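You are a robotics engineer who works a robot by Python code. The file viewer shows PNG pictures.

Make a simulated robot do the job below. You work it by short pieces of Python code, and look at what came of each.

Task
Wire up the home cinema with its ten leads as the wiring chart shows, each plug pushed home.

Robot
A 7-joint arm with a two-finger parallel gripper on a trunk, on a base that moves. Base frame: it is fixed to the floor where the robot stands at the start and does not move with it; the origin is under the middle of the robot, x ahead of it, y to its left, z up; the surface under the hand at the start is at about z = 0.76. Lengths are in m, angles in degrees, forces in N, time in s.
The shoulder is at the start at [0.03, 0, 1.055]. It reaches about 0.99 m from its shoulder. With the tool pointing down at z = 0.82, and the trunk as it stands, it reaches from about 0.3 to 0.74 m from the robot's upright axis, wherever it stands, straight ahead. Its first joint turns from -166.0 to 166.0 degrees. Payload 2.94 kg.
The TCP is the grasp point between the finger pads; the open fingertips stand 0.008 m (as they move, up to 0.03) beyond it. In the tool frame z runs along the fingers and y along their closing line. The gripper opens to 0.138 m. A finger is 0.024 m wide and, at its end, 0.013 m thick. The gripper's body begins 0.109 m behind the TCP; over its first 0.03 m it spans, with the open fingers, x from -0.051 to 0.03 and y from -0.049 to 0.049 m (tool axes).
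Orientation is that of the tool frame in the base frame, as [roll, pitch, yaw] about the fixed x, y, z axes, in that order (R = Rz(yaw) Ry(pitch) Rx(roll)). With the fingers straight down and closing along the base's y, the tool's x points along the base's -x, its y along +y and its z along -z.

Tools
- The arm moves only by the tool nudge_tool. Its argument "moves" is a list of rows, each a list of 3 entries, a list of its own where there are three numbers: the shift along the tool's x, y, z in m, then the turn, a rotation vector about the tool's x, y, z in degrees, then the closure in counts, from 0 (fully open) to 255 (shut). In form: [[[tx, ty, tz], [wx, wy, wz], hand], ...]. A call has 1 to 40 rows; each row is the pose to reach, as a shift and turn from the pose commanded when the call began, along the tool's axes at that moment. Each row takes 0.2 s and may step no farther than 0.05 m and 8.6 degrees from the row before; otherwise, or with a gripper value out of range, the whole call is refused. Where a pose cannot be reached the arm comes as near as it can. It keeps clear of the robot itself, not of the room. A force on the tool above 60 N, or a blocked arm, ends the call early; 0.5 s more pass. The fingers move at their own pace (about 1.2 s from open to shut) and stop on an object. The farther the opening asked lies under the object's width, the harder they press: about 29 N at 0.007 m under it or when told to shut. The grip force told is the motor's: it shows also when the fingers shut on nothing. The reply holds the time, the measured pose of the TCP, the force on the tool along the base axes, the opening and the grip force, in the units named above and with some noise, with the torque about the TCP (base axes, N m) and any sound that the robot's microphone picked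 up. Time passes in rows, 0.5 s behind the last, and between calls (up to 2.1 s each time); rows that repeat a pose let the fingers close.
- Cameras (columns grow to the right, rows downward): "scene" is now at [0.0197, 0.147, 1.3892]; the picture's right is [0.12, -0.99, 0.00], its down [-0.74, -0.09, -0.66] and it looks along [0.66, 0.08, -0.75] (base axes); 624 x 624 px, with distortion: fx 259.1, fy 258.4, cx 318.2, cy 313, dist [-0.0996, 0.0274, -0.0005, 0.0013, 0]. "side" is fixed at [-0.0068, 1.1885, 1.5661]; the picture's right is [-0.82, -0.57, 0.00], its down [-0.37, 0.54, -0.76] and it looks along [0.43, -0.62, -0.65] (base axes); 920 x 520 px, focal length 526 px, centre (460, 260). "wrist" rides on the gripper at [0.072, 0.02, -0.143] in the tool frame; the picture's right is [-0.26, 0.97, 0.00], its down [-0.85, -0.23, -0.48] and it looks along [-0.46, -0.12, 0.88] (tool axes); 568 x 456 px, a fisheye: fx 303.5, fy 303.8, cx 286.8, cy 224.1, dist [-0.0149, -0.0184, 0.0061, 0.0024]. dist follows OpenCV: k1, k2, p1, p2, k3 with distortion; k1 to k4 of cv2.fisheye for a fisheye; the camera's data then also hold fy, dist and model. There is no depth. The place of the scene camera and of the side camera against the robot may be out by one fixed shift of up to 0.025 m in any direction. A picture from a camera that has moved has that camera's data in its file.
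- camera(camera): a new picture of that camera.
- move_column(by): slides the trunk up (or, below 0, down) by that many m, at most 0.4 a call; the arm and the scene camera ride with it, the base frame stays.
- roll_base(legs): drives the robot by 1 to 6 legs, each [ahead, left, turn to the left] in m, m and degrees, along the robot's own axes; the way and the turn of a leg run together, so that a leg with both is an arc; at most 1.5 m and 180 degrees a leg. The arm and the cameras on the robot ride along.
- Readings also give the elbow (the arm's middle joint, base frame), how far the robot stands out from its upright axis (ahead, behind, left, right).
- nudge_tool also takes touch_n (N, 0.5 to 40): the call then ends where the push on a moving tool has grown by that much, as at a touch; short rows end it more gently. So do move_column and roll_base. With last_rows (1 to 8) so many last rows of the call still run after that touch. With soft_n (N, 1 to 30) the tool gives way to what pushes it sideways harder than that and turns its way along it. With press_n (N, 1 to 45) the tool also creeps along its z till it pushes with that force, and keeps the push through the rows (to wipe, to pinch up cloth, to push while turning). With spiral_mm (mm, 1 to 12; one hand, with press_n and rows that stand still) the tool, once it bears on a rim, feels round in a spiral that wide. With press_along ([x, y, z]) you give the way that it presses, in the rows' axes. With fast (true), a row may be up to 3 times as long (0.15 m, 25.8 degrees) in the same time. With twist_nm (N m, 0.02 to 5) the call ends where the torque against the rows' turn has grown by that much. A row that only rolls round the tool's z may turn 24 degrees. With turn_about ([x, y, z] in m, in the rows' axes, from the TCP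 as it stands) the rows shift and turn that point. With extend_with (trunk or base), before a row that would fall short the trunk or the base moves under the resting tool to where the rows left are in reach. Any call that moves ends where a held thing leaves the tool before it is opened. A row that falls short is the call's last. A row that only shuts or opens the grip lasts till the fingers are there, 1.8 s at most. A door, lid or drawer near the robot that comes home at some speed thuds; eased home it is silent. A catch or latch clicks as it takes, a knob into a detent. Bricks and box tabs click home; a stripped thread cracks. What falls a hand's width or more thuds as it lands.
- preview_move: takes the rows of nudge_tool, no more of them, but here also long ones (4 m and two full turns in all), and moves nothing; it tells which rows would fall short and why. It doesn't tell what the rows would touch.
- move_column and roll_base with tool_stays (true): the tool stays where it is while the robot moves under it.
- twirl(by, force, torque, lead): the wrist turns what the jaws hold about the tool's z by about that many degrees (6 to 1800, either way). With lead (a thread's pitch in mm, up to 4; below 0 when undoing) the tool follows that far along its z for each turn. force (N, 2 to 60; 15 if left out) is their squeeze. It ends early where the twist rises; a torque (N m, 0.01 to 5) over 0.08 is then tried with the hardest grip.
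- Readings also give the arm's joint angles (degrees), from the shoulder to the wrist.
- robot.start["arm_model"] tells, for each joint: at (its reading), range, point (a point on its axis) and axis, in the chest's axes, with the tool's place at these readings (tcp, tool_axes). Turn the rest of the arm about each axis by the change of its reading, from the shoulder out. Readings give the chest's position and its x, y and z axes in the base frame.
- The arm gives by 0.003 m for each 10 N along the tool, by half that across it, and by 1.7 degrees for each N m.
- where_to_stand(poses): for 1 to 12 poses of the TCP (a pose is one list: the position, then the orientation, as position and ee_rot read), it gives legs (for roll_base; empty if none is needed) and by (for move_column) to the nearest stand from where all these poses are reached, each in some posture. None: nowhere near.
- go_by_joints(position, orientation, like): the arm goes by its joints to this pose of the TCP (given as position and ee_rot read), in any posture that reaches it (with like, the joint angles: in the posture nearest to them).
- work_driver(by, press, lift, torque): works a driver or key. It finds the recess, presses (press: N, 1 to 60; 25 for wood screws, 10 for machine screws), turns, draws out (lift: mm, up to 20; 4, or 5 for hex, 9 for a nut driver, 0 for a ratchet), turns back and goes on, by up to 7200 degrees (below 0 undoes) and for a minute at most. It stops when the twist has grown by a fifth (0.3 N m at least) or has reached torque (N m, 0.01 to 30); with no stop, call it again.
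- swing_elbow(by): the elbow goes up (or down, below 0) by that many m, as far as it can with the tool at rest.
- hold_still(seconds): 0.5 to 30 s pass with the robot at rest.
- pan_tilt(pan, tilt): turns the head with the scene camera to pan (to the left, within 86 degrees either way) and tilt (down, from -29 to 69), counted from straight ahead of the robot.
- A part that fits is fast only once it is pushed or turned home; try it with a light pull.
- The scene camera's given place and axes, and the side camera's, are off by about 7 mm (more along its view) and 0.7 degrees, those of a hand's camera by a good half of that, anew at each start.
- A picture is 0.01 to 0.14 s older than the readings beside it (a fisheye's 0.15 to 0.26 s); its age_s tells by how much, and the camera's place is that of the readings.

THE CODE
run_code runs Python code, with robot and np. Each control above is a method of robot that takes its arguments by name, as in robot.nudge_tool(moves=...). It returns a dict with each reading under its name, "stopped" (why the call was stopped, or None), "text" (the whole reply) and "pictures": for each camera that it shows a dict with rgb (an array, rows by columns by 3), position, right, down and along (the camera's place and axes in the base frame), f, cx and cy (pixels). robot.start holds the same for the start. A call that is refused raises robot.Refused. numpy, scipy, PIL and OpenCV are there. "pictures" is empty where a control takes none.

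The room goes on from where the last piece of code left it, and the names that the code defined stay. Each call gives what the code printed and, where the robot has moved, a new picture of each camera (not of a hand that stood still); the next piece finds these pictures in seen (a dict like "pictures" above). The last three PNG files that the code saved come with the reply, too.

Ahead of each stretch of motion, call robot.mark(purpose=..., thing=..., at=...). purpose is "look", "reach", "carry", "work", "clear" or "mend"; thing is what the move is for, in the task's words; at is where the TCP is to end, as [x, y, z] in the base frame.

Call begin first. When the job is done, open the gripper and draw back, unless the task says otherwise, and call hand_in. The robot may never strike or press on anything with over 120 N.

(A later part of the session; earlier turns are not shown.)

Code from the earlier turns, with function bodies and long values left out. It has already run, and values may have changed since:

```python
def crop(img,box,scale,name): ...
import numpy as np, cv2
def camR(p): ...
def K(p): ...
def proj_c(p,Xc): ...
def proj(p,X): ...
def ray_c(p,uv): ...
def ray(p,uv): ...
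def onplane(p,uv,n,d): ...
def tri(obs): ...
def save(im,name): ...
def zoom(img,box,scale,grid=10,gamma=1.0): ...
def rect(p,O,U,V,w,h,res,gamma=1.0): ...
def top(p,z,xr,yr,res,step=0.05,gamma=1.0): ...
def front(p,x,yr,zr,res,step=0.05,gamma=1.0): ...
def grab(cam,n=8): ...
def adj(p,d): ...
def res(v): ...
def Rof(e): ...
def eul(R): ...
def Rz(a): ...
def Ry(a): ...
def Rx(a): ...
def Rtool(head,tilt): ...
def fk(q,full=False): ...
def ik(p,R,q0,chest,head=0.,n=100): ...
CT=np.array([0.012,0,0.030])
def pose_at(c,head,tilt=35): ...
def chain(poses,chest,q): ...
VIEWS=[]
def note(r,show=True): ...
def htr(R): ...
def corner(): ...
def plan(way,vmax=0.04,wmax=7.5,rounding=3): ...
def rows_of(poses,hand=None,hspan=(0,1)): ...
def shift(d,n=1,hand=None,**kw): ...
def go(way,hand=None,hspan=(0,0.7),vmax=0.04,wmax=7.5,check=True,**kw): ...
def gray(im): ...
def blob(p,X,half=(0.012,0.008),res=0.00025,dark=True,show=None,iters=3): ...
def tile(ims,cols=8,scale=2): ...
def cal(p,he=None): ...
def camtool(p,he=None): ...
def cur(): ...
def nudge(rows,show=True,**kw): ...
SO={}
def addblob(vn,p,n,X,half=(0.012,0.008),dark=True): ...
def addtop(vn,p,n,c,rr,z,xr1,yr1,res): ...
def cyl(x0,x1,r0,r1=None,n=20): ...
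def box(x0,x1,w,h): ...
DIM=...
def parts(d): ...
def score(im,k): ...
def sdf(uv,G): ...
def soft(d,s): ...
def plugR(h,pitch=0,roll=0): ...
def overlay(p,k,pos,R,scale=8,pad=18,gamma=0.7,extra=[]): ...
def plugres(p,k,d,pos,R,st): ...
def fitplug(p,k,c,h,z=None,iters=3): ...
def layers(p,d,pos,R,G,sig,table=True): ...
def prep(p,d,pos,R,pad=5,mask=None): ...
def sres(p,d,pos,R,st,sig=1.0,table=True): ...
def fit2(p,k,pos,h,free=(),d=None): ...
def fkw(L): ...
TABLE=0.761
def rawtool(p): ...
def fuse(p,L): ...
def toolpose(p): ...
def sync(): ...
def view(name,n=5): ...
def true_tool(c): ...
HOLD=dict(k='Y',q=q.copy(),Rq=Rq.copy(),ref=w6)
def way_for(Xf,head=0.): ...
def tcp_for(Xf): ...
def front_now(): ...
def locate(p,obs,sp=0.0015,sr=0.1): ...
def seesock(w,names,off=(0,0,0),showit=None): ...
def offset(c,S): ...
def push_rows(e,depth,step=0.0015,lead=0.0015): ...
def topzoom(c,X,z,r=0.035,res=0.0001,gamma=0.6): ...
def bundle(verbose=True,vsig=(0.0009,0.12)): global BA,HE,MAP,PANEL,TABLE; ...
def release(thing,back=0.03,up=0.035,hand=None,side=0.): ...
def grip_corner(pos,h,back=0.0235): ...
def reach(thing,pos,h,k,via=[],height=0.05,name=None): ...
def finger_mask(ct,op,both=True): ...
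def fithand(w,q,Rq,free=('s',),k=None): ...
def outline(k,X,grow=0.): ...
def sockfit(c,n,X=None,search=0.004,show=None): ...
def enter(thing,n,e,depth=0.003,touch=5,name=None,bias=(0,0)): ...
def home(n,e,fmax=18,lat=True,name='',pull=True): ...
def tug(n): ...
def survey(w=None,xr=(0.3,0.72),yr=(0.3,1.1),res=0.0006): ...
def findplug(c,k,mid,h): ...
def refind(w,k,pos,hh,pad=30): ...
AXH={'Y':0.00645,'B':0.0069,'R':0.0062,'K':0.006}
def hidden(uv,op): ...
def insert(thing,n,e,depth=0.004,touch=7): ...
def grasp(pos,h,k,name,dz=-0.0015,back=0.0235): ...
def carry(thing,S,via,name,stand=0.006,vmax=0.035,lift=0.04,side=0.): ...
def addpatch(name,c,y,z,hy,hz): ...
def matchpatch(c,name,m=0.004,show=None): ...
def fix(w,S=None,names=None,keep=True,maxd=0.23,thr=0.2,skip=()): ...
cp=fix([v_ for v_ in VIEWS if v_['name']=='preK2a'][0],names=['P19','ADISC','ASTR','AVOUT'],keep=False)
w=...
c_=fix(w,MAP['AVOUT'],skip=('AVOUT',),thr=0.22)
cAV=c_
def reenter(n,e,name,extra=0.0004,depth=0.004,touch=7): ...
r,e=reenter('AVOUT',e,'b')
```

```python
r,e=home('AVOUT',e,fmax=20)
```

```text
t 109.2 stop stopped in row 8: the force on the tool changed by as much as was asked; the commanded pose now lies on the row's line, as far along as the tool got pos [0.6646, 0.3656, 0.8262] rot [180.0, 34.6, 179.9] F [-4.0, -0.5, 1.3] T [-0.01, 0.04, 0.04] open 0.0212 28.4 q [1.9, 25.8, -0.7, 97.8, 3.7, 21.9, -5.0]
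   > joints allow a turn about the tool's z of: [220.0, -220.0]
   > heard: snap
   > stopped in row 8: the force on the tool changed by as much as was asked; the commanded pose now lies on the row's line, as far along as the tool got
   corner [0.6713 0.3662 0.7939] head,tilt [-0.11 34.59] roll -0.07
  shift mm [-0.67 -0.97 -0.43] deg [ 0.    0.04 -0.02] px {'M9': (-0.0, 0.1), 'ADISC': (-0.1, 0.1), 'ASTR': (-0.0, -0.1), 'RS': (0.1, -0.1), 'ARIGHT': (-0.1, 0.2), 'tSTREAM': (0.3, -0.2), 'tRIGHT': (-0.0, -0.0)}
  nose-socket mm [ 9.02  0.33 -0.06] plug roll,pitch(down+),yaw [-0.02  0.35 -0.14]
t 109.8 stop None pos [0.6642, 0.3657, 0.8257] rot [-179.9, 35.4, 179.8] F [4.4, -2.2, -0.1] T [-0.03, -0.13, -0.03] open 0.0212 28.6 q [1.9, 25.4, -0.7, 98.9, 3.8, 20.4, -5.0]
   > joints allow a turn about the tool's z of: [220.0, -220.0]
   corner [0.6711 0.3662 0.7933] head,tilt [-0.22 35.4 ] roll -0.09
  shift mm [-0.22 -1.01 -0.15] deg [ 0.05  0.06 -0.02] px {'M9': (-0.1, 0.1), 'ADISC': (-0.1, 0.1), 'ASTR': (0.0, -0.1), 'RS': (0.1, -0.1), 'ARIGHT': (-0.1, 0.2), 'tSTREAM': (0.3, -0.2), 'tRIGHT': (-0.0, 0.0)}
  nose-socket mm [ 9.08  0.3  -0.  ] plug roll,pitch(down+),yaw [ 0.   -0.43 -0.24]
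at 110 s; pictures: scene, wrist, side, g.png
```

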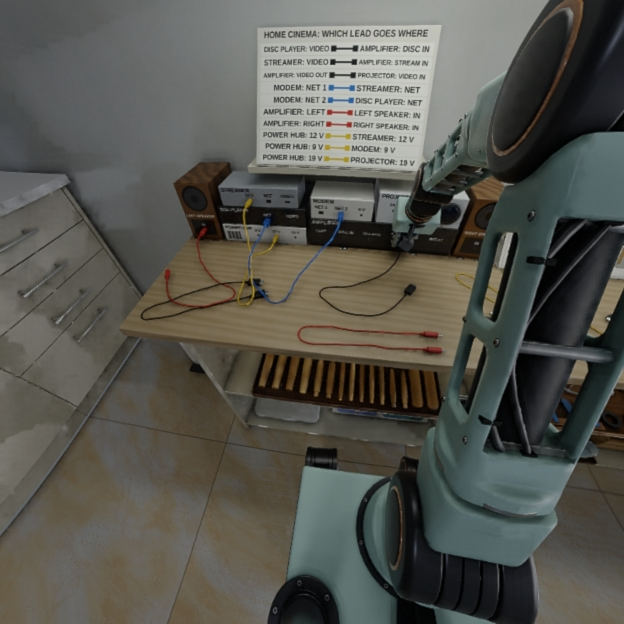

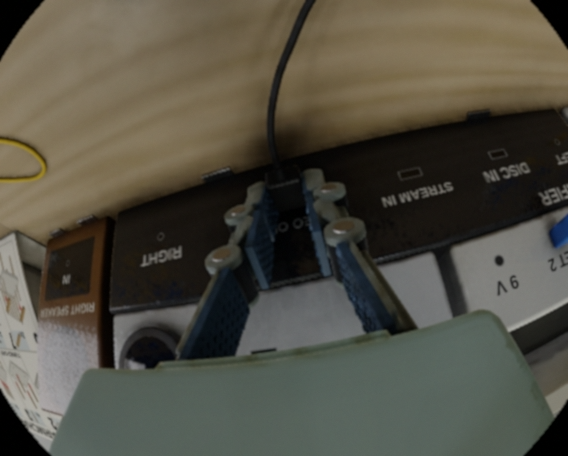

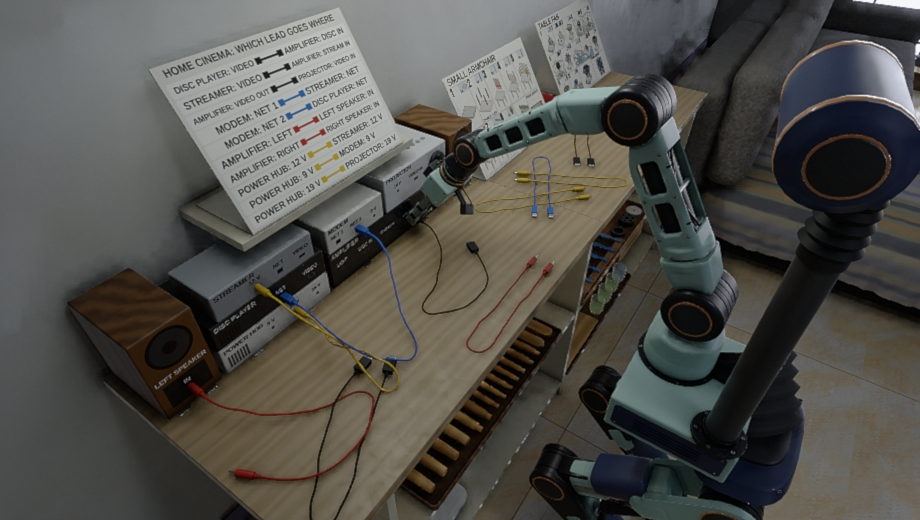

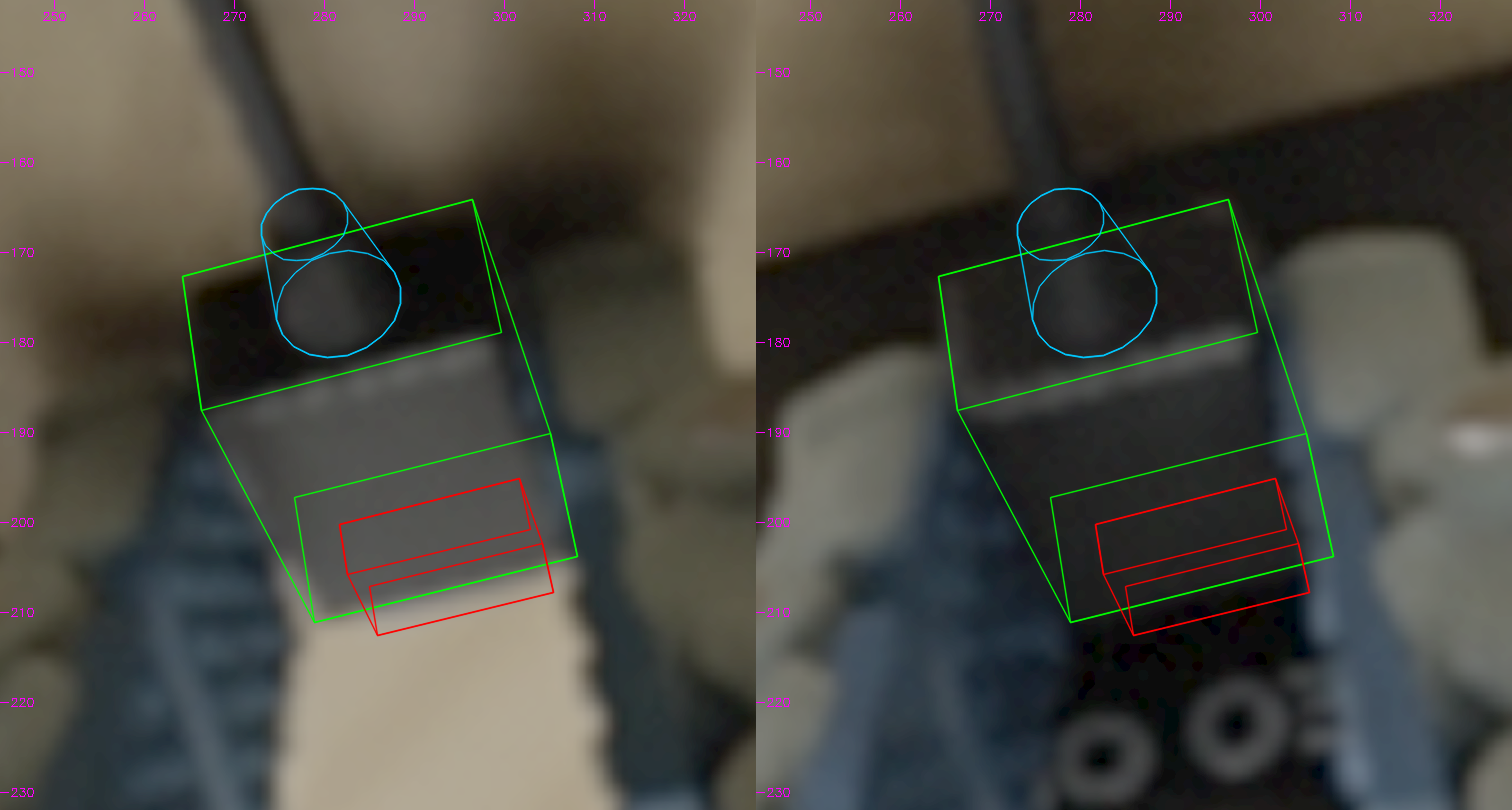

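```python
DIM['K'].update(nl=0.0092,w=0.0205); AXH['K']=0.0061
r=release('black lead for the projector, plug in AMPLIFIER VIDEO OUT',back=0.06,up=0.04)
w=view('outAVOUT',3); c_=fix(w,MAP['AVOUT'],keep=False)
save(top(c_,TABLE+0.005,(0.45,0.70),(0.2,0.55),0.0004,0.02,0.7),'a.png')
pos,hh=findplug(c_,'K',(0.522,0.352),-25)
save(overlay(c_,'K',pos,plugR(hh),7,20),'b.png')
```

```text
t 112.1 stop None pos [0.6015, 0.3674, 0.8647] rot [-179.8, 35.0, 179.9] F [-1.1, 0.2, 0.4] T [0.02, 0.0, -0.03] open 0.0329 0.1 q [1.7, 13.9, -1.0, 108.6, 3.4, 22.6, -4.8]
   > joints allow a turn about the tool's z of: [230.0, -220.0]
   corner [0.6087 0.3671 0.8325] head,tilt [-0.2  35.01] roll -0.16
  shift mm [-0.57 -1.13 -0.28] deg [ 0.03 -0.   -0.02] px {'M9': (0.1, -0.0), 'ADISC': (-0.2, 0.1), 'ASTR': (-0.1, -0.0), 'PVID': (-0.1, 0.2), 'RS': (0.1, -0.2), 'ARIGHT': (-0.0, 0.1), 'tSTREAM': (0.2, -0.2), 'tRIGHT': (0.0, -0.0)}
  plug K [0.5336 0.3339 0.7657] -33.8 rms 8.2
at 112 s; pictures: scene, wrist, side, a.png, b.png
```

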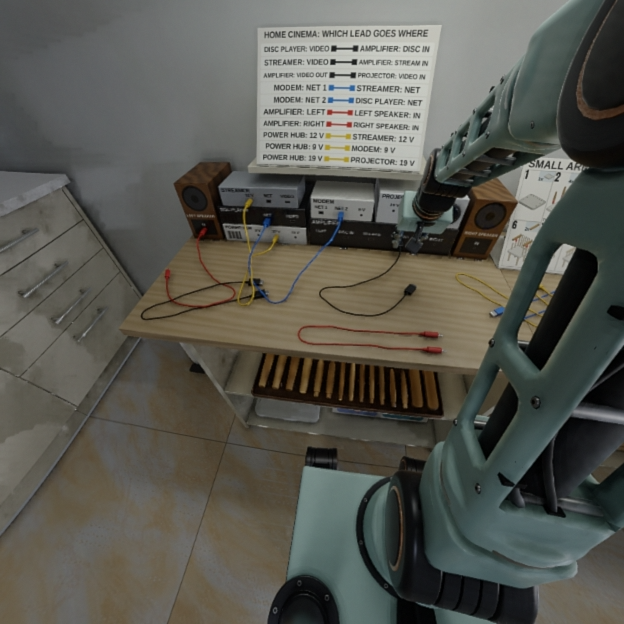

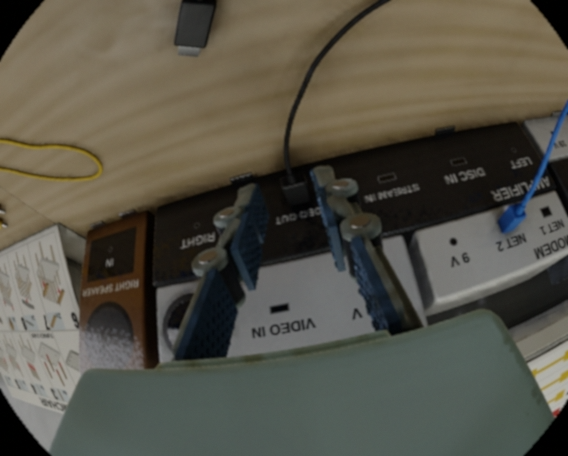

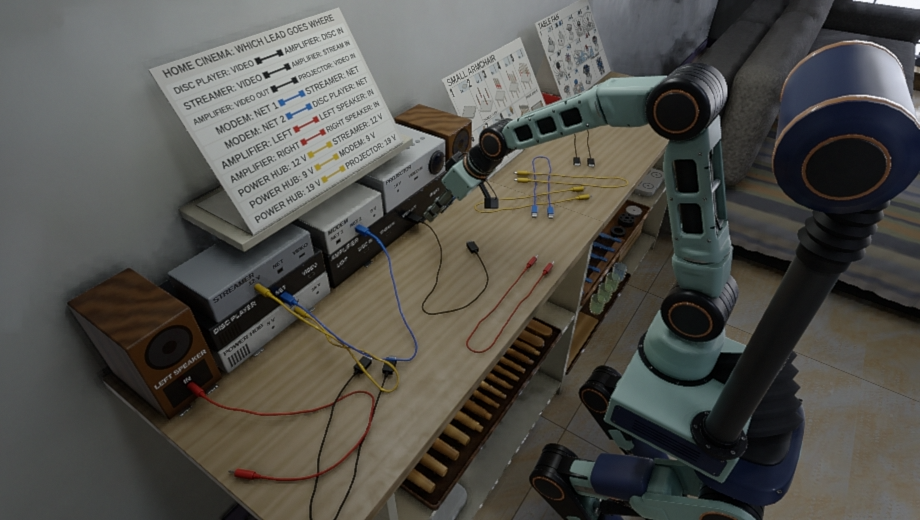

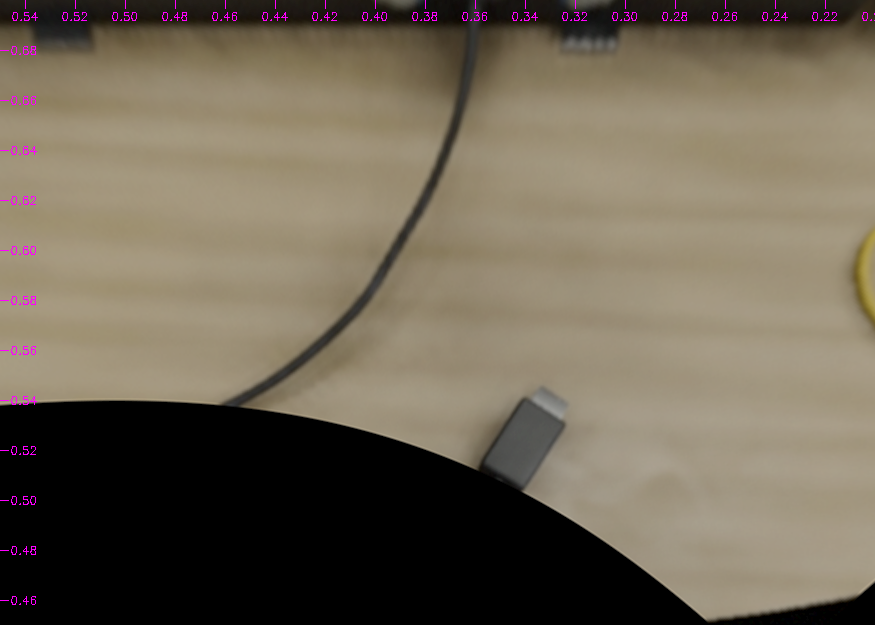

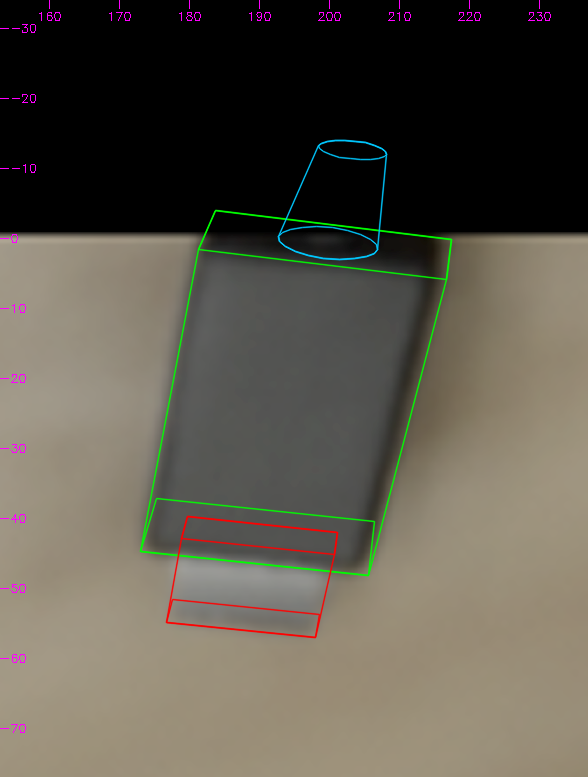

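```python
SO[('outAVOUT','PVID')]=sockfit(c_,'PVID')[0]; print(sockfit(c_,'PVID')[1]-MAP['PVID'])
w=reach('black lead for the projector, second plug',pos,hh,'K',name='preK2b')
pos,hh=refind(w,'K',pos,hh,45)
c2=fix(w,[PANEL,0.42,0.84],maxd=0.15)
w=grasp(pos,hh,'K','gripK2b',back=0.0245)
c2=fix(w,[PANEL,0.42,0.80],maxd=0.13,keep=False); t_,R_=true_tool(c2); print('corner over table mm',((t_+R_@CT)[2]-TABLE)*1e3)
w=carry('black lead for the projector, plug for PROJECTOR VIDEO IN',MAP['PVID'],[(0.56,0.335,0.885,-10,35)],'prePVID',lift=0.05)
c_=fix(w,MAP['PVID'],skip=('PVID',)); e=offset(c_,MAP['PVID']); print(proj(c_,outline('K',MAP['PVID'])))
```

```text
[ 0.      0.0001 -0.0002]
t 114.0 stop None pos [0.5087, 0.3492, 0.8419] rot [179.8, 35.0, 146.3] F [-0.1, -0.9, 0.0] T [0.01, 0.0, 0.02] open 0.0329 0.1 q [-32.5, 7.4, -26.4, 122.2, -40.6, 29.9, 73.2]
   > joints allow a turn about the tool's z of: [190.0, -250.0]
   corner [0.5147 0.3461 0.8112] head,tilt [-33.74  35.03] roll 0.07
  plug K [0.5344 0.3352 0.7657] -34.0 rms 8.2
  shift mm [-0.75 -1.25 -0.89] deg [-0.    0.07 -0.09] px {'M9': (-0.0, 0.0), 'P19': (-0.0, 0.1), 'ADISC': (-0.1, 0.0), 'ASTR': (0.0, -0.1), 'tSTREAM': (0.0, -0.1)}
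t 116.4 stop None pos [0.508, 0.3536, 0.7905] rot [-180.0, 35.0, 145.9] F [-0.2, 0.8, 4.6] T [-0.03, 0.01, 0.02] open 0.0213 28.6 q [-34.4, 13.7, -28.6, 125.5, -47.4, 22.4, 83.7]
   > joints allow a turn about the tool's z of: [190.0, -270.0]
   corner [0.5134 0.3498 0.7598] head,tilt [-34.07  35.02] roll -0.06
  in hand {'s': np.float64(2.7)} rms 5.7
  corner is 27.2 mm behind the front
  shift mm [-0.35 -0.65 -0.99] deg [-0.01  0.07 -0.04] px {'ASTR': (-0.0, -0.1), 'tSTREAM': (0.0, 0.1)}
corner over table mm -1.528923021306361
t 119.0 stop None pos [0.6436, 0.3323, 0.9173] rot [179.7, 35.1, 179.8] F [1.0, -0.2, -0.7] T [0.01, 0.03, -0.02] open 0.0213 29.4 q [-4.8, 17.9, -14.4, 94.3, 15.5, 34.2, -17.3]
   > joints allow a turn about the tool's z of: [220.0, -210.0]
   corner [0.6514 0.3322 0.8859] head,tilt [-0.08 35.11] roll 0.18
  nose-socket mm [-5.38  0.25 -2.47] plug roll,pitch(down+),yaw [ 0.24 -0.1  -0.08]
  shift mm [-1.55 -1.74  0.23] deg [ 0.1   0.15 -0.11] px {'M9': (-0.0, 0.0), 'P19': (0.1, 0.2), 'ASTR': (-0.1, 0.0), 'RS': (0.0, -0.2), 'ARIGHT': (-0.1, 0.2), 'tSTREAM': (0.0, -0.2), 'tRIGHT': (-0.0, -0.1)}
  nose-socket mm [-7.25 -1.65 -2.78] plug roll,pitch(down+),yaw [ 0.34  0.06 -0.19]
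[[311.6697 218.5561]
 [292.2038 223.4163]
 [291.0389 217.2178]
 [310.286  212.3712]]
at 119 s; pictures: scene, wrist, side, a.png, f.png, g.png
```

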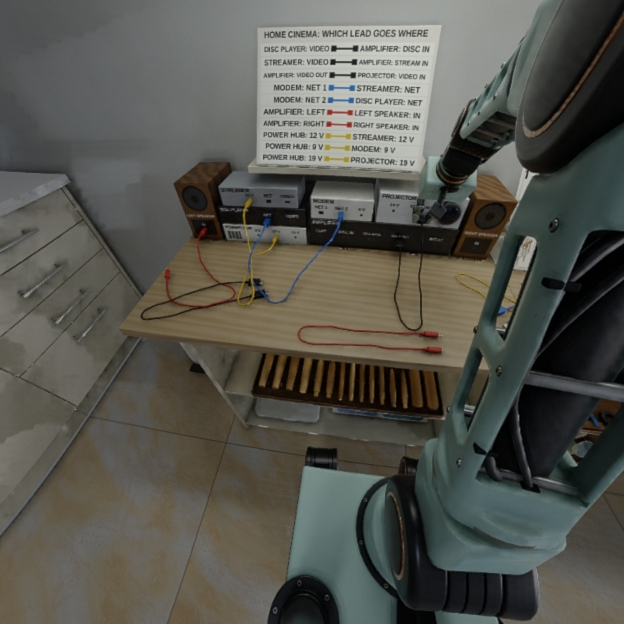

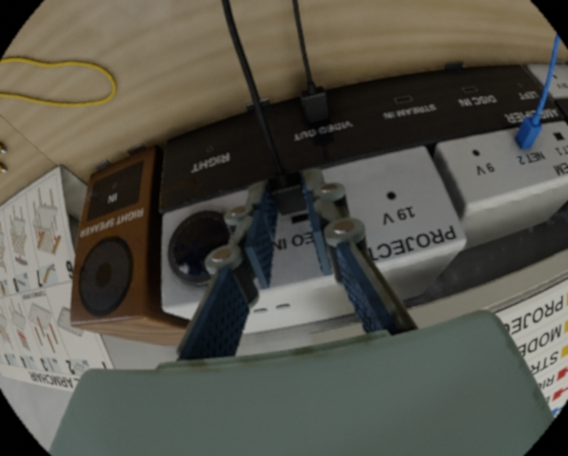

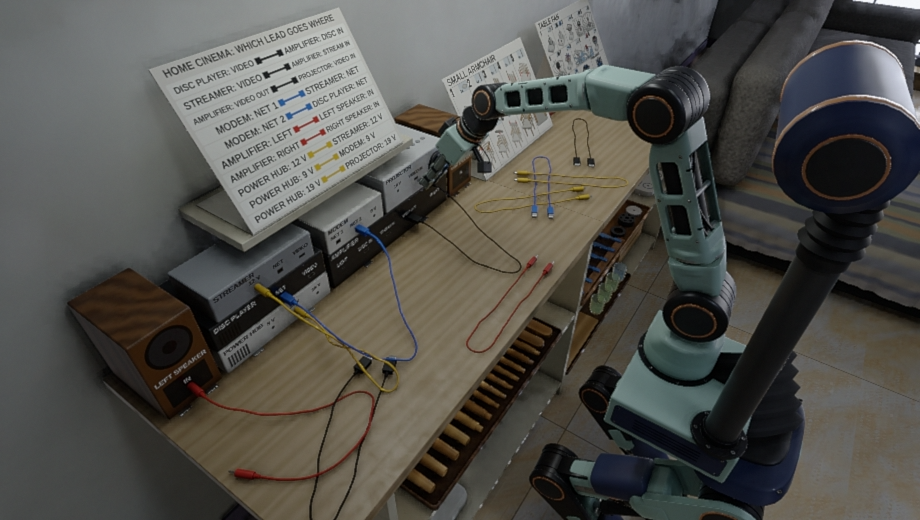

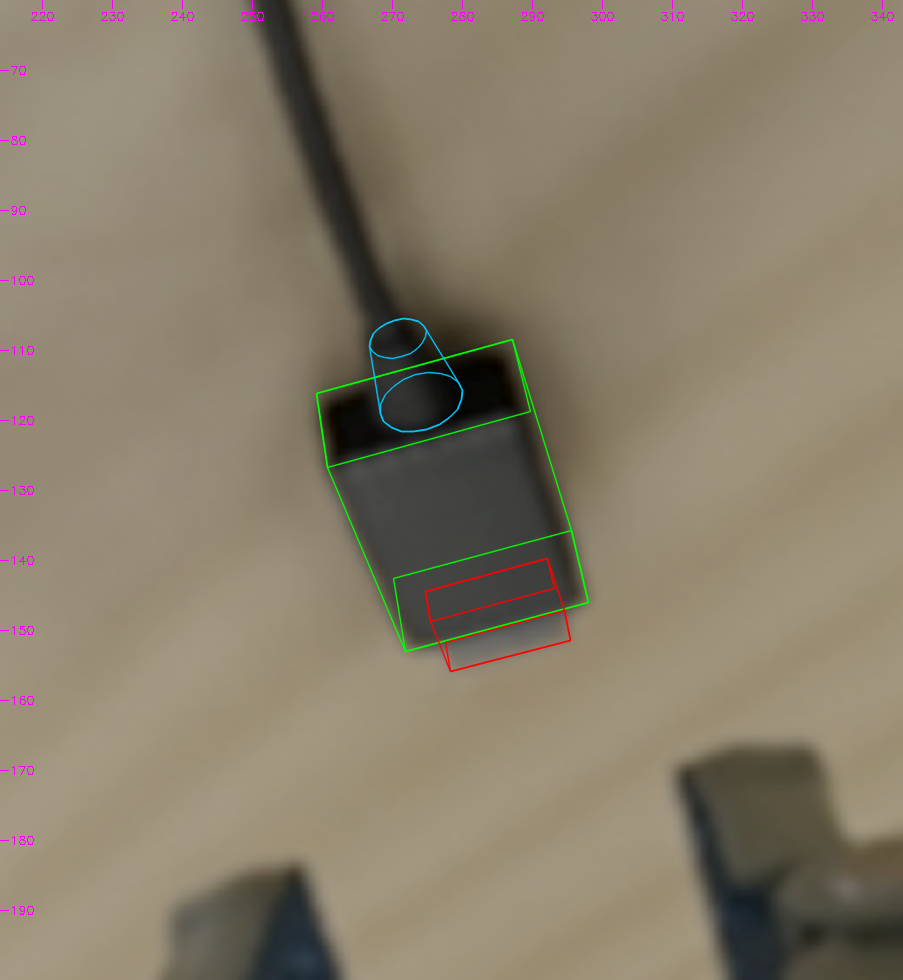

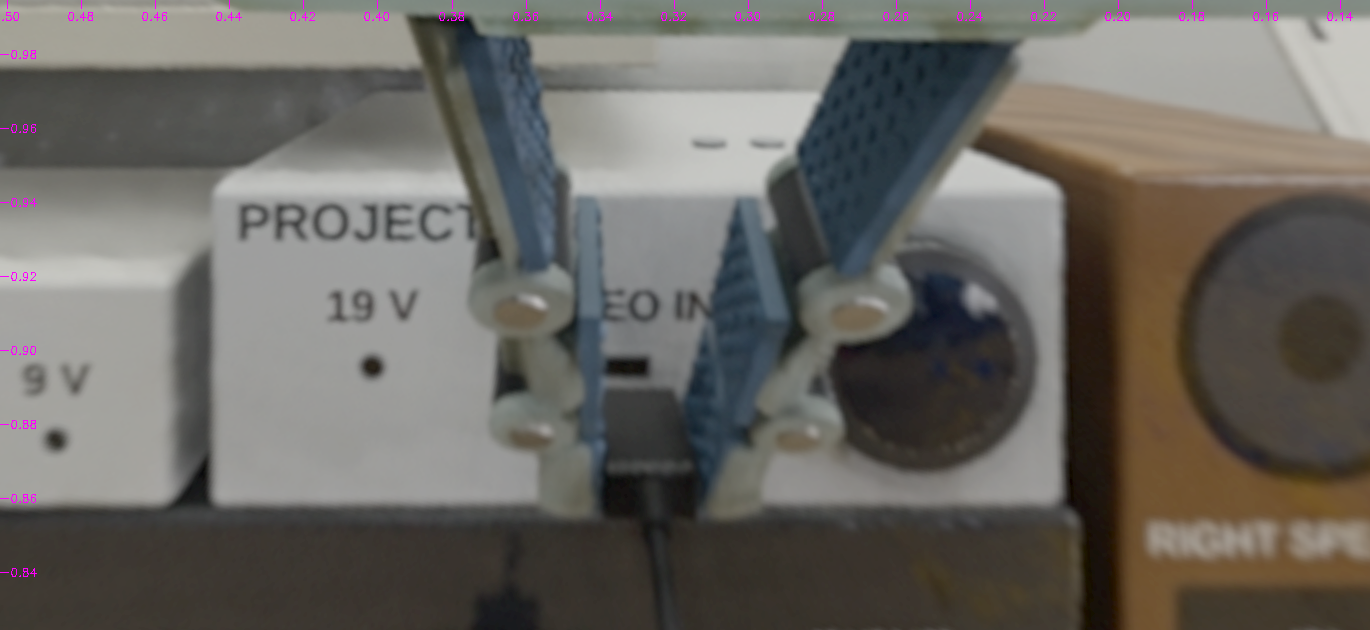

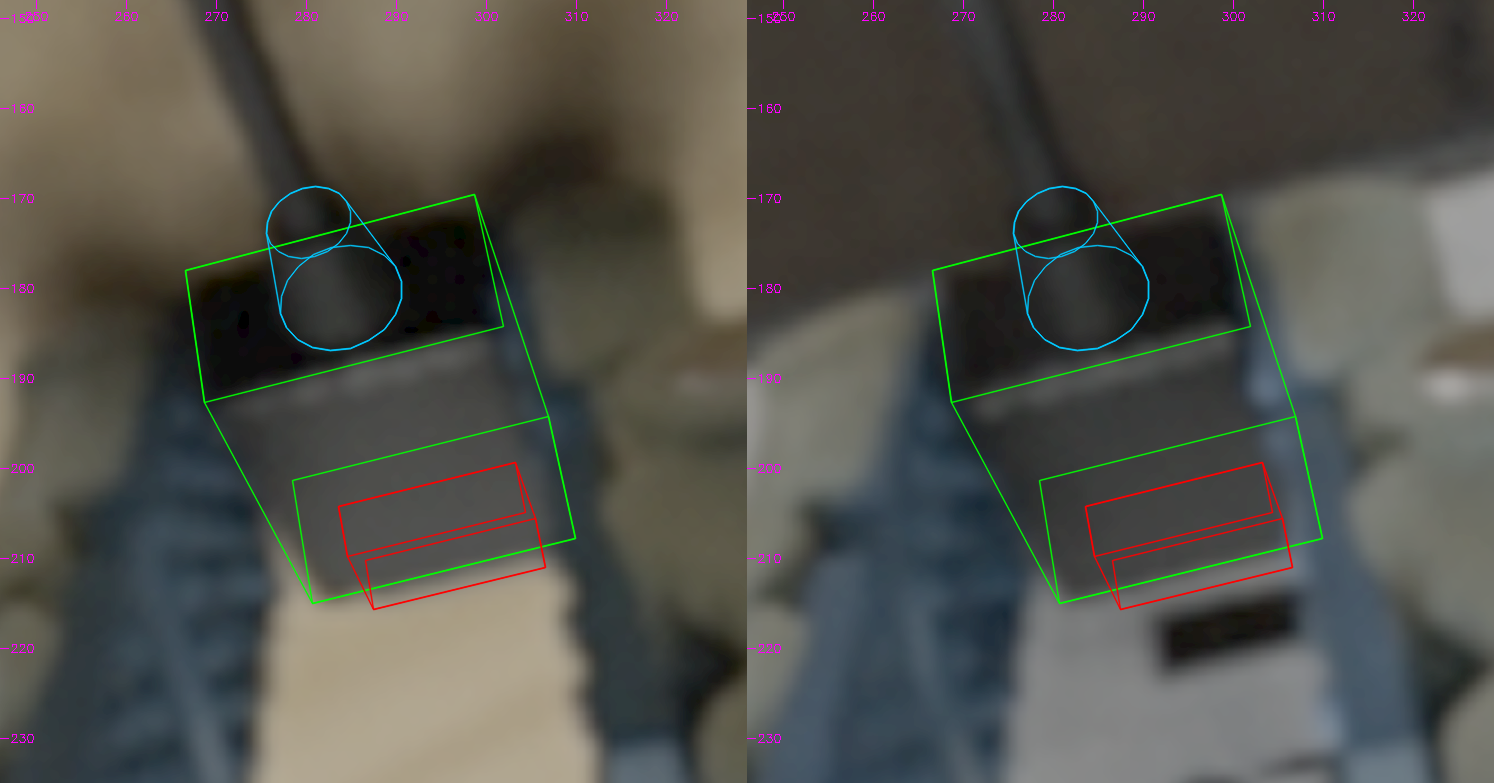

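```python
HALF={'Y':0.0065,'R':0.0065,'B':0.006,'K':0.0056}
def setheight(ch):
    """ch: height of the model corner over the table at the grip"""
    k=HOLD['k']; Rq=HOLD['Rq']; want=HALF[k]-ch; now=(HOLD['q']-CT)@Rq[:,2]; d=want-now
    HOLD['q']=HOLD['q']+Rq[:,2]*d-Rq[:,0]*d*1.65; print('  axis height %.1f -> %.1f'%(now*1e3,want*1e3))
def insert(thing,n,e,depth=0.004,touch=7,fmax=19):
    S=MAP[n]; e=np.array(e)-[0,0.0002,0]
    if np.abs(e[1:]).max()>0.0011 and e[0]<-0.005:
        robot.mark(purpose='work',thing=thing,at=tcp_for(S))
        p,R=cur(); d=np.r_[-e[0]-0.0045,-e[1],-e[2]]
        nudge(rows_of([(p+d*[a,b,b],R) for a,b in ((0.5,0.7),(0.9,1),(1,1))]),show=False)
        w=view('near'+n,4); c=fix(w,S,skip=(n,),keep=False); e=offset(c,S)-[0,0.0002,0]
    r,e=enter(thing,n,e,depth=depth,touch=touch)
    if e[0]>0.0012 and np.abs(e[1:]).max()<0.0012: return home(n,e,fmax)
    print('NOT CLEARLY IN'); return r,e
setheight(-0.0014); e=offset(c_,MAP['PVID'])
r,e=insert('push the black plug home in PROJECTOR VIDEO IN','PVID',e)
```

```text
axis height 6.1 -> 7.0
  nose-socket mm [-8.73 -1.65 -1.88] plug roll,pitch(down+),yaw [ 0.34  0.06 -0.19]
  shift mm [-0.62 -1.27 -0.27] deg [ 0.08  0.14 -0.05] px {'M9': (0.0, 0.0), 'P19': (0.1, 0.2), 'ASTR': (-0.1, 0.1), 'RS': (0.2, -0.0), 'ARIGHT': (-0.2, -0.0), 'tSTREAM': (0.0, -0.2), 'tRIGHT': (0.0, -0.1)}
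  nose-socket mm [-3.54  0.39  0.25] plug roll,pitch(down+),yaw [ 0.32  0.09 -0.18]
t 121.4 stop None pos [0.6534, 0.3339, 0.9198] rot [179.9, 34.8, 179.8] F [-4.7, -0.7, -0.5] T [-0.01, 0.09, 0.03] open 0.0213 28.5 q [-4.9, 19.5, -14.5, 91.6, 15.2, 35.7, -16.4]
   > joints allow a turn about the tool's z of: [220.0, -210.0]
   corner [0.6606 0.3334 0.8883] head,tilt [-0.16 34.79] roll 0.12
  shift mm [-1.47 -1.25 -0.33] deg [ 0.11  0.12 -0.07] px {'M9': (0.1, -0.0), 'P19': (0.1, 0.2), 'ASTR': (-0.2, 0.2), 'RS': (0.1, -0.1), 'ARIGHT': (-0.2, 0.0), 'tSTREAM': (0.0, -0.2), 'tRIGHT': (0.0, -0.0)}
  nose-socket mm [ 0.59  0.07 -0.09] plug roll,pitch(down+),yaw [ 0.28  0.35 -0.24]
NOT CLEARLY IN
at 121 s; pictures: scene, wrist, side, g.png
```

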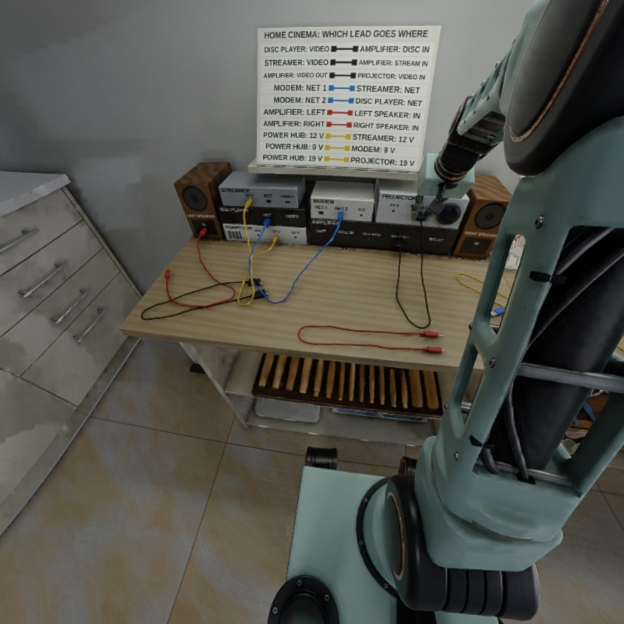

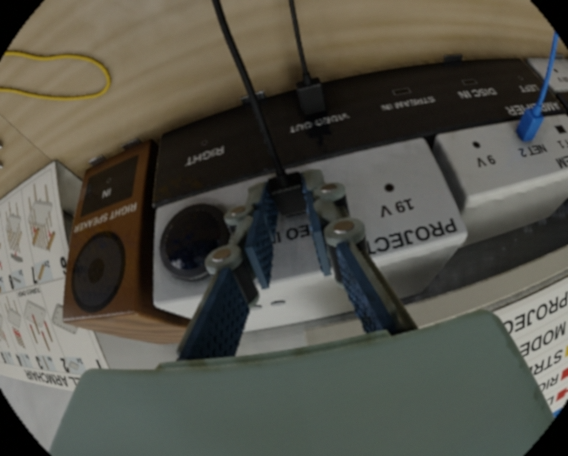

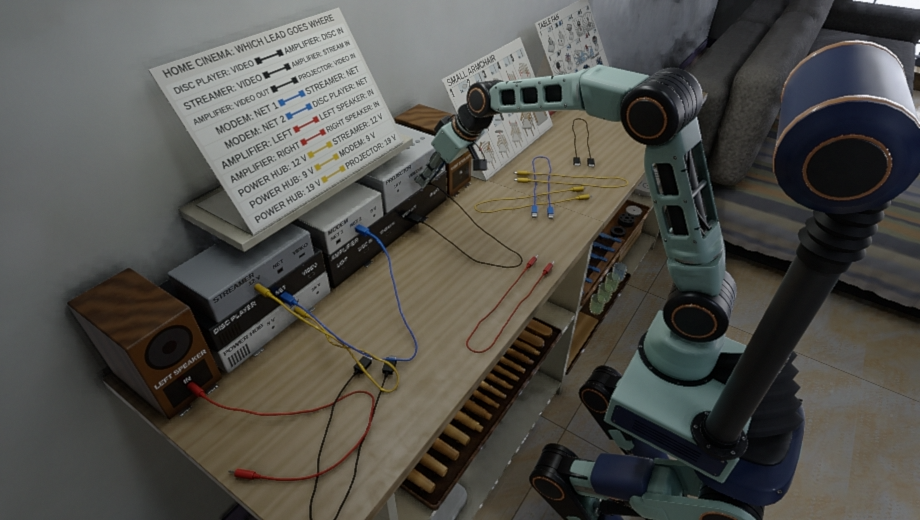

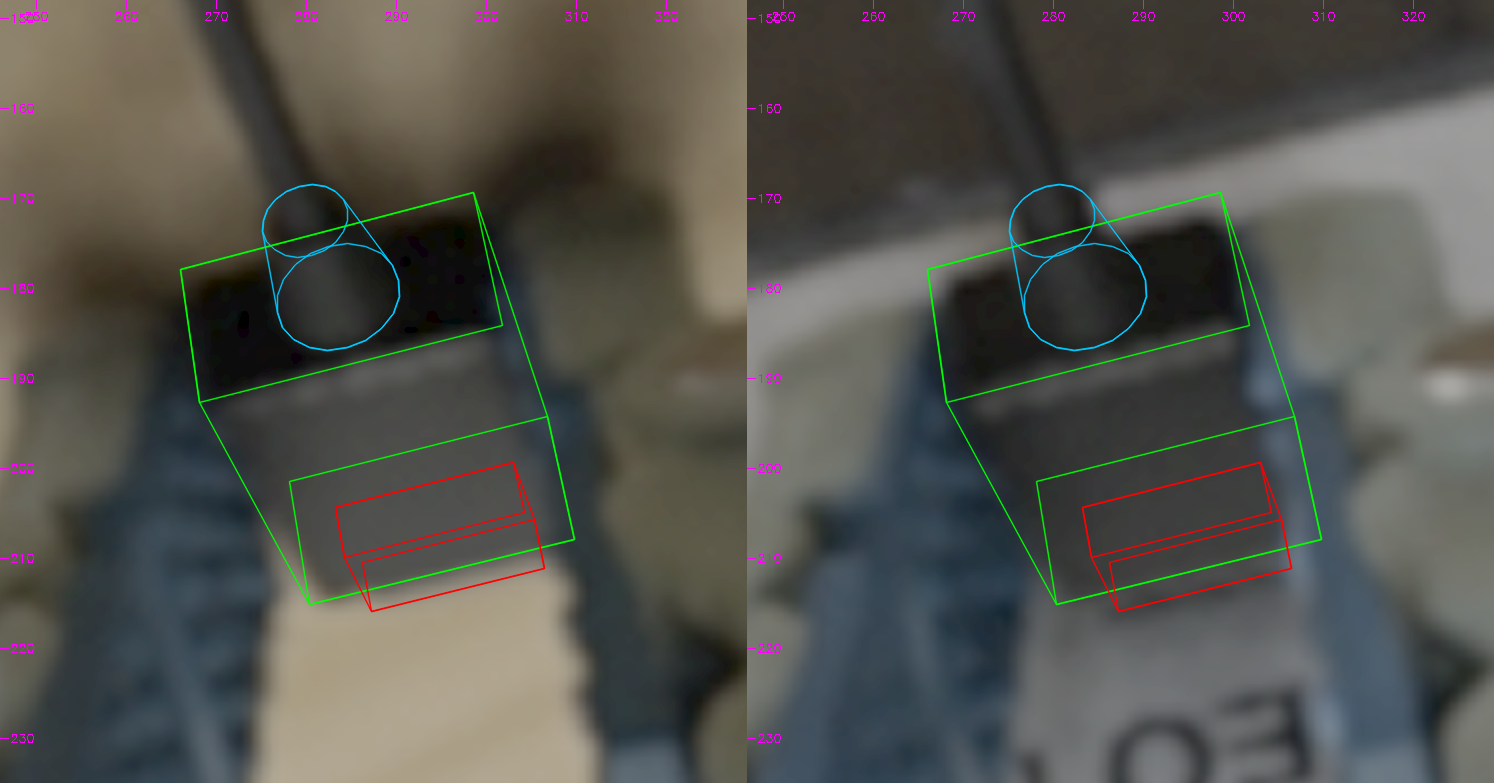

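```python
r,e=home('PVID',e,fmax=19)
```

```text
t 123.7 stop stopped in row 8: the force on the tool changed by as much as was asked; the commanded pose now lies on the row's line, as far along as the tool got pos [0.6589, 0.3337, 0.9201] rot [179.4, 34.3, 179.9] F [-5.4, 0.6, 2.1] T [0.03, 0.05, 0.0] open 0.0213 28.9 q [-4.2, 20.6, -14.1, 89.7, 15.7, 37.0, -16.9]
   > joints allow a turn about the tool's z of: [220.0, -210.0]
   > heard: snap
   > stopped in row 8: the force on the tool changed by as much as was asked; the commanded pose now lies on the row's line, as far along as the tool got
   corner [0.6661 0.3334 0.889 ] head,tilt [ 0.14 34.31] roll 0.44
  shift mm [-0.5  -1.39 -0.69] deg [-0.02  0.15 -0.05] px {'M9': (-0.0, 0.0), 'P19': (0.1, 0.1), 'ASTR': (-0.2, 0.1), 'RS': (0.1, -0.0), 'ARIGHT': (-0.3, 0.1), 'tSTREAM': (0.0, -0.2), 'tRIGHT': (0.1, -0.2)}
  nose-socket mm [ 7.14 -0.07 -0.11] plug roll,pitch(down+),yaw [0.48 0.85 0.1 ]
t 124.5 stop None pos [0.6585, 0.3339, 0.9196] rot [-180.0, 35.1, -179.8] F [7.3, 0.0, -2.5] T [0.0, -0.12, 0.02] open 0.0213 28.9 q [-4.6, 19.9, -14.2, 91.0, 15.4, 35.4, -16.9]
   > joints allow a turn about the tool's z of: [220.0, -210.0]
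   corner [0.6667 0.3324 0.8884] head,tilt [ 0.12 35.11] roll -0.07
  shift mm [-0.96 -0.49 -0.35] deg [ 0.08  0.2  -0.08] px {'M9': (-0.0, -0.0), 'P19': (0.1, 0.2), 'ASTR': (-0.1, 0.0), 'RS': (0.0, -0.3), 'ARIGHT': (-0.2, 0.2), 'tSTREAM': (0.0, -0.2), 'tRIGHT': (0.1, -0.1)}
  nose-socket mm [ 7.06 -0.02 -0.07] plug roll,pitch(down+),yaw [0.07 0.1  0.04]
at 125 s; pictures: scene, wrist, side, g.png
```

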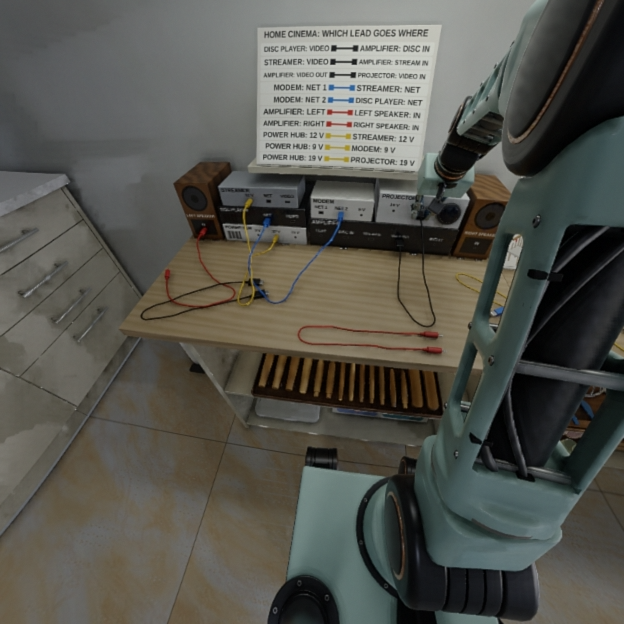

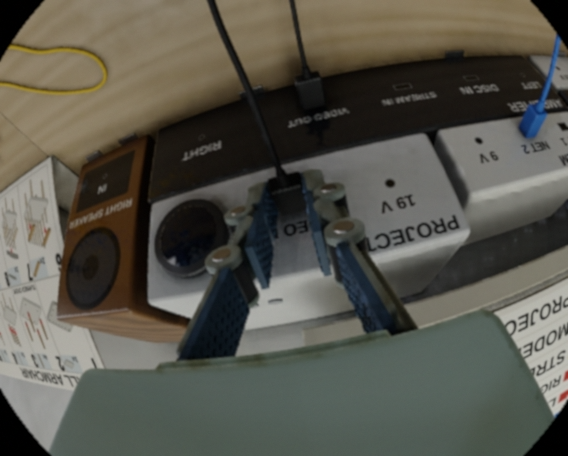

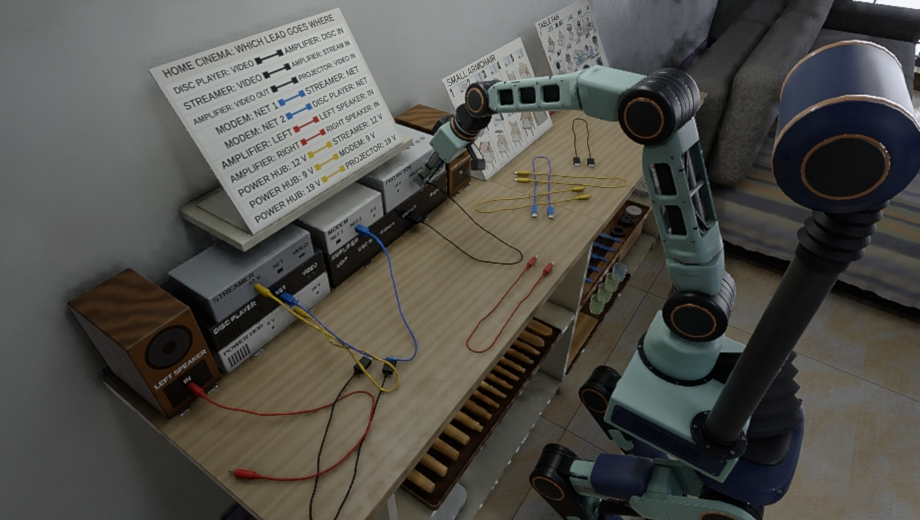

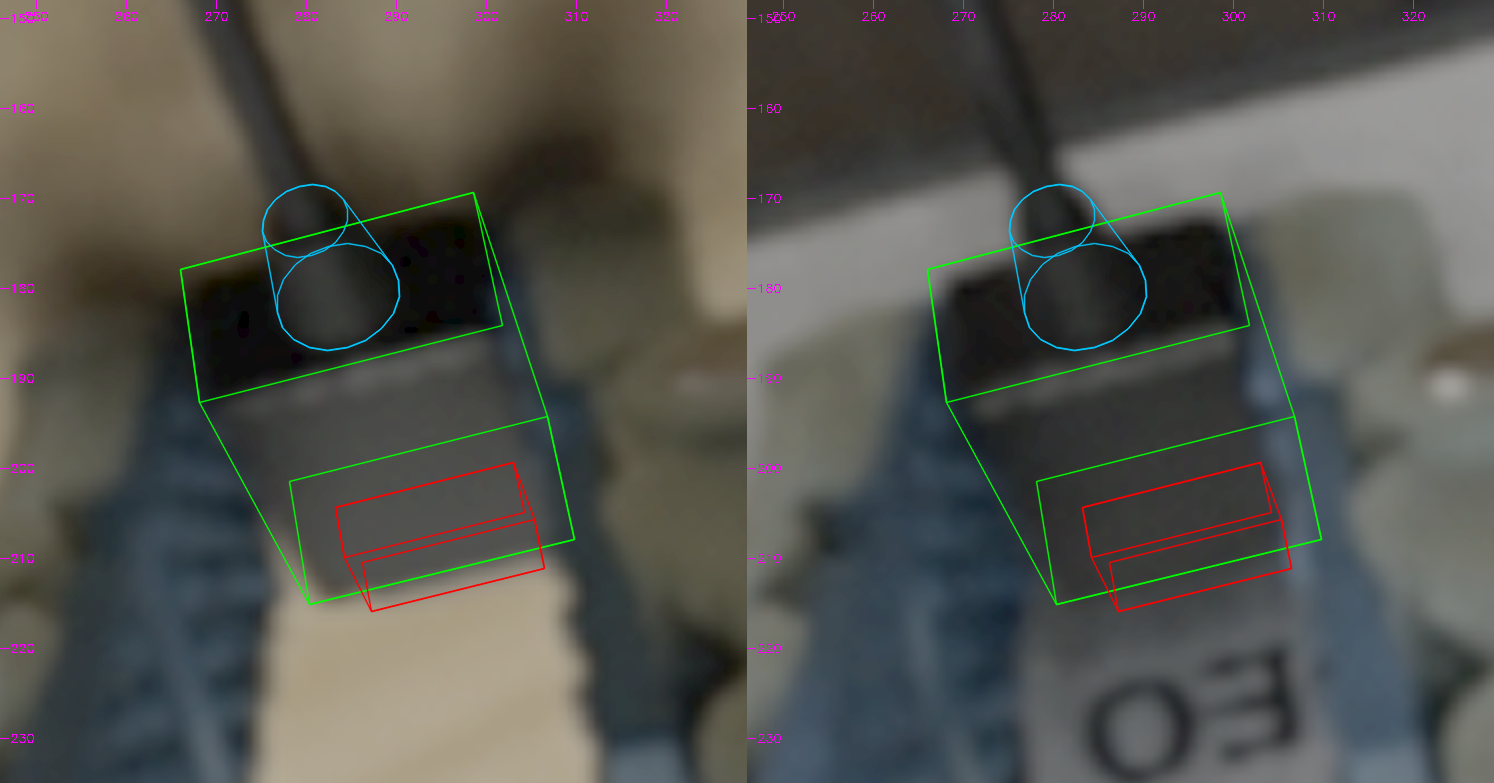

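```python
r=release('black lead for the projector, plug in PROJECTOR VIDEO IN',back=0.05,up=0.03)
w=view('outPVID',4); c_=fix(w,MAP['PVID'],keep=False); cPV=c_
ims=[overlay(c_,'K',MAP[n],np.eye(3),7,14,0.55) for n in ('PVID','AVOUT')]
pos=MAP['pY3a']+Rz(27)[:,0]*0.015; hh=27
w=reach('second yellow lead, first plug',pos,hh,'Y',via=[(0.55,0.22,0.90,10,35),(0.55,0.06,0.87,22,35)],name='preY3a')
pos,hh=refind(w,'Y',pos,hh,60)
save(tile(ims,2,1),'b.png')
```

```text
t 127.2 stop None pos [0.6067, 0.3323, 0.9499] rot [180.0, 35.1, -179.8] F [0.4, 0.5, 0.4] T [-0.04, 0.0, 0.01] open 0.0332 0.0 q [-5.9, 10.8, -15.1, 98.2, 12.3, 36.9, -15.5]
   > joints allow a turn about the tool's z of: [220.0, -170.0]
   corner [0.6153 0.3324 0.9188] head,tilt [ 0.18 35.17] roll -0.06
  shift mm [-0.93 -0.23 -1.4 ] deg [ 0.09  0.15 -0.08] px {'M9': (0.1, -0.0), 'P19': (0.1, 0.1), 'ADISC': (-0.0, 0.0), 'ASTR': (-0.2, 0.1), 'RS': (0.1, -0.1), 'ARIGHT': (0.0, -0.0), 'tSTREAM': (0.1, -0.2), 'tRIGHT': (-0.1, -0.0)}
t 130.1 stop None pos [0.5536, -0.0006, 0.8419] rot [179.6, 35.0, -153.2] F [0.4, -1.0, 0.8] T [0.01, 0.01, 0.03] open 0.0261 0.2 q [41.4, 42.9, -13.5, 67.2, 46.9, 69.7, -94.0]
   > joints allow a turn about the tool's z of: [270.0, -80.0]
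   corner [0.5604 0.0031 0.8092] head,tilt [26.93 35.02] roll 0.26
  plug Y [0.5885 0.0176 0.7662] 29.0 rms 5.5
at 130 s; pictures: scene, wrist, side, a.png, b.png
```

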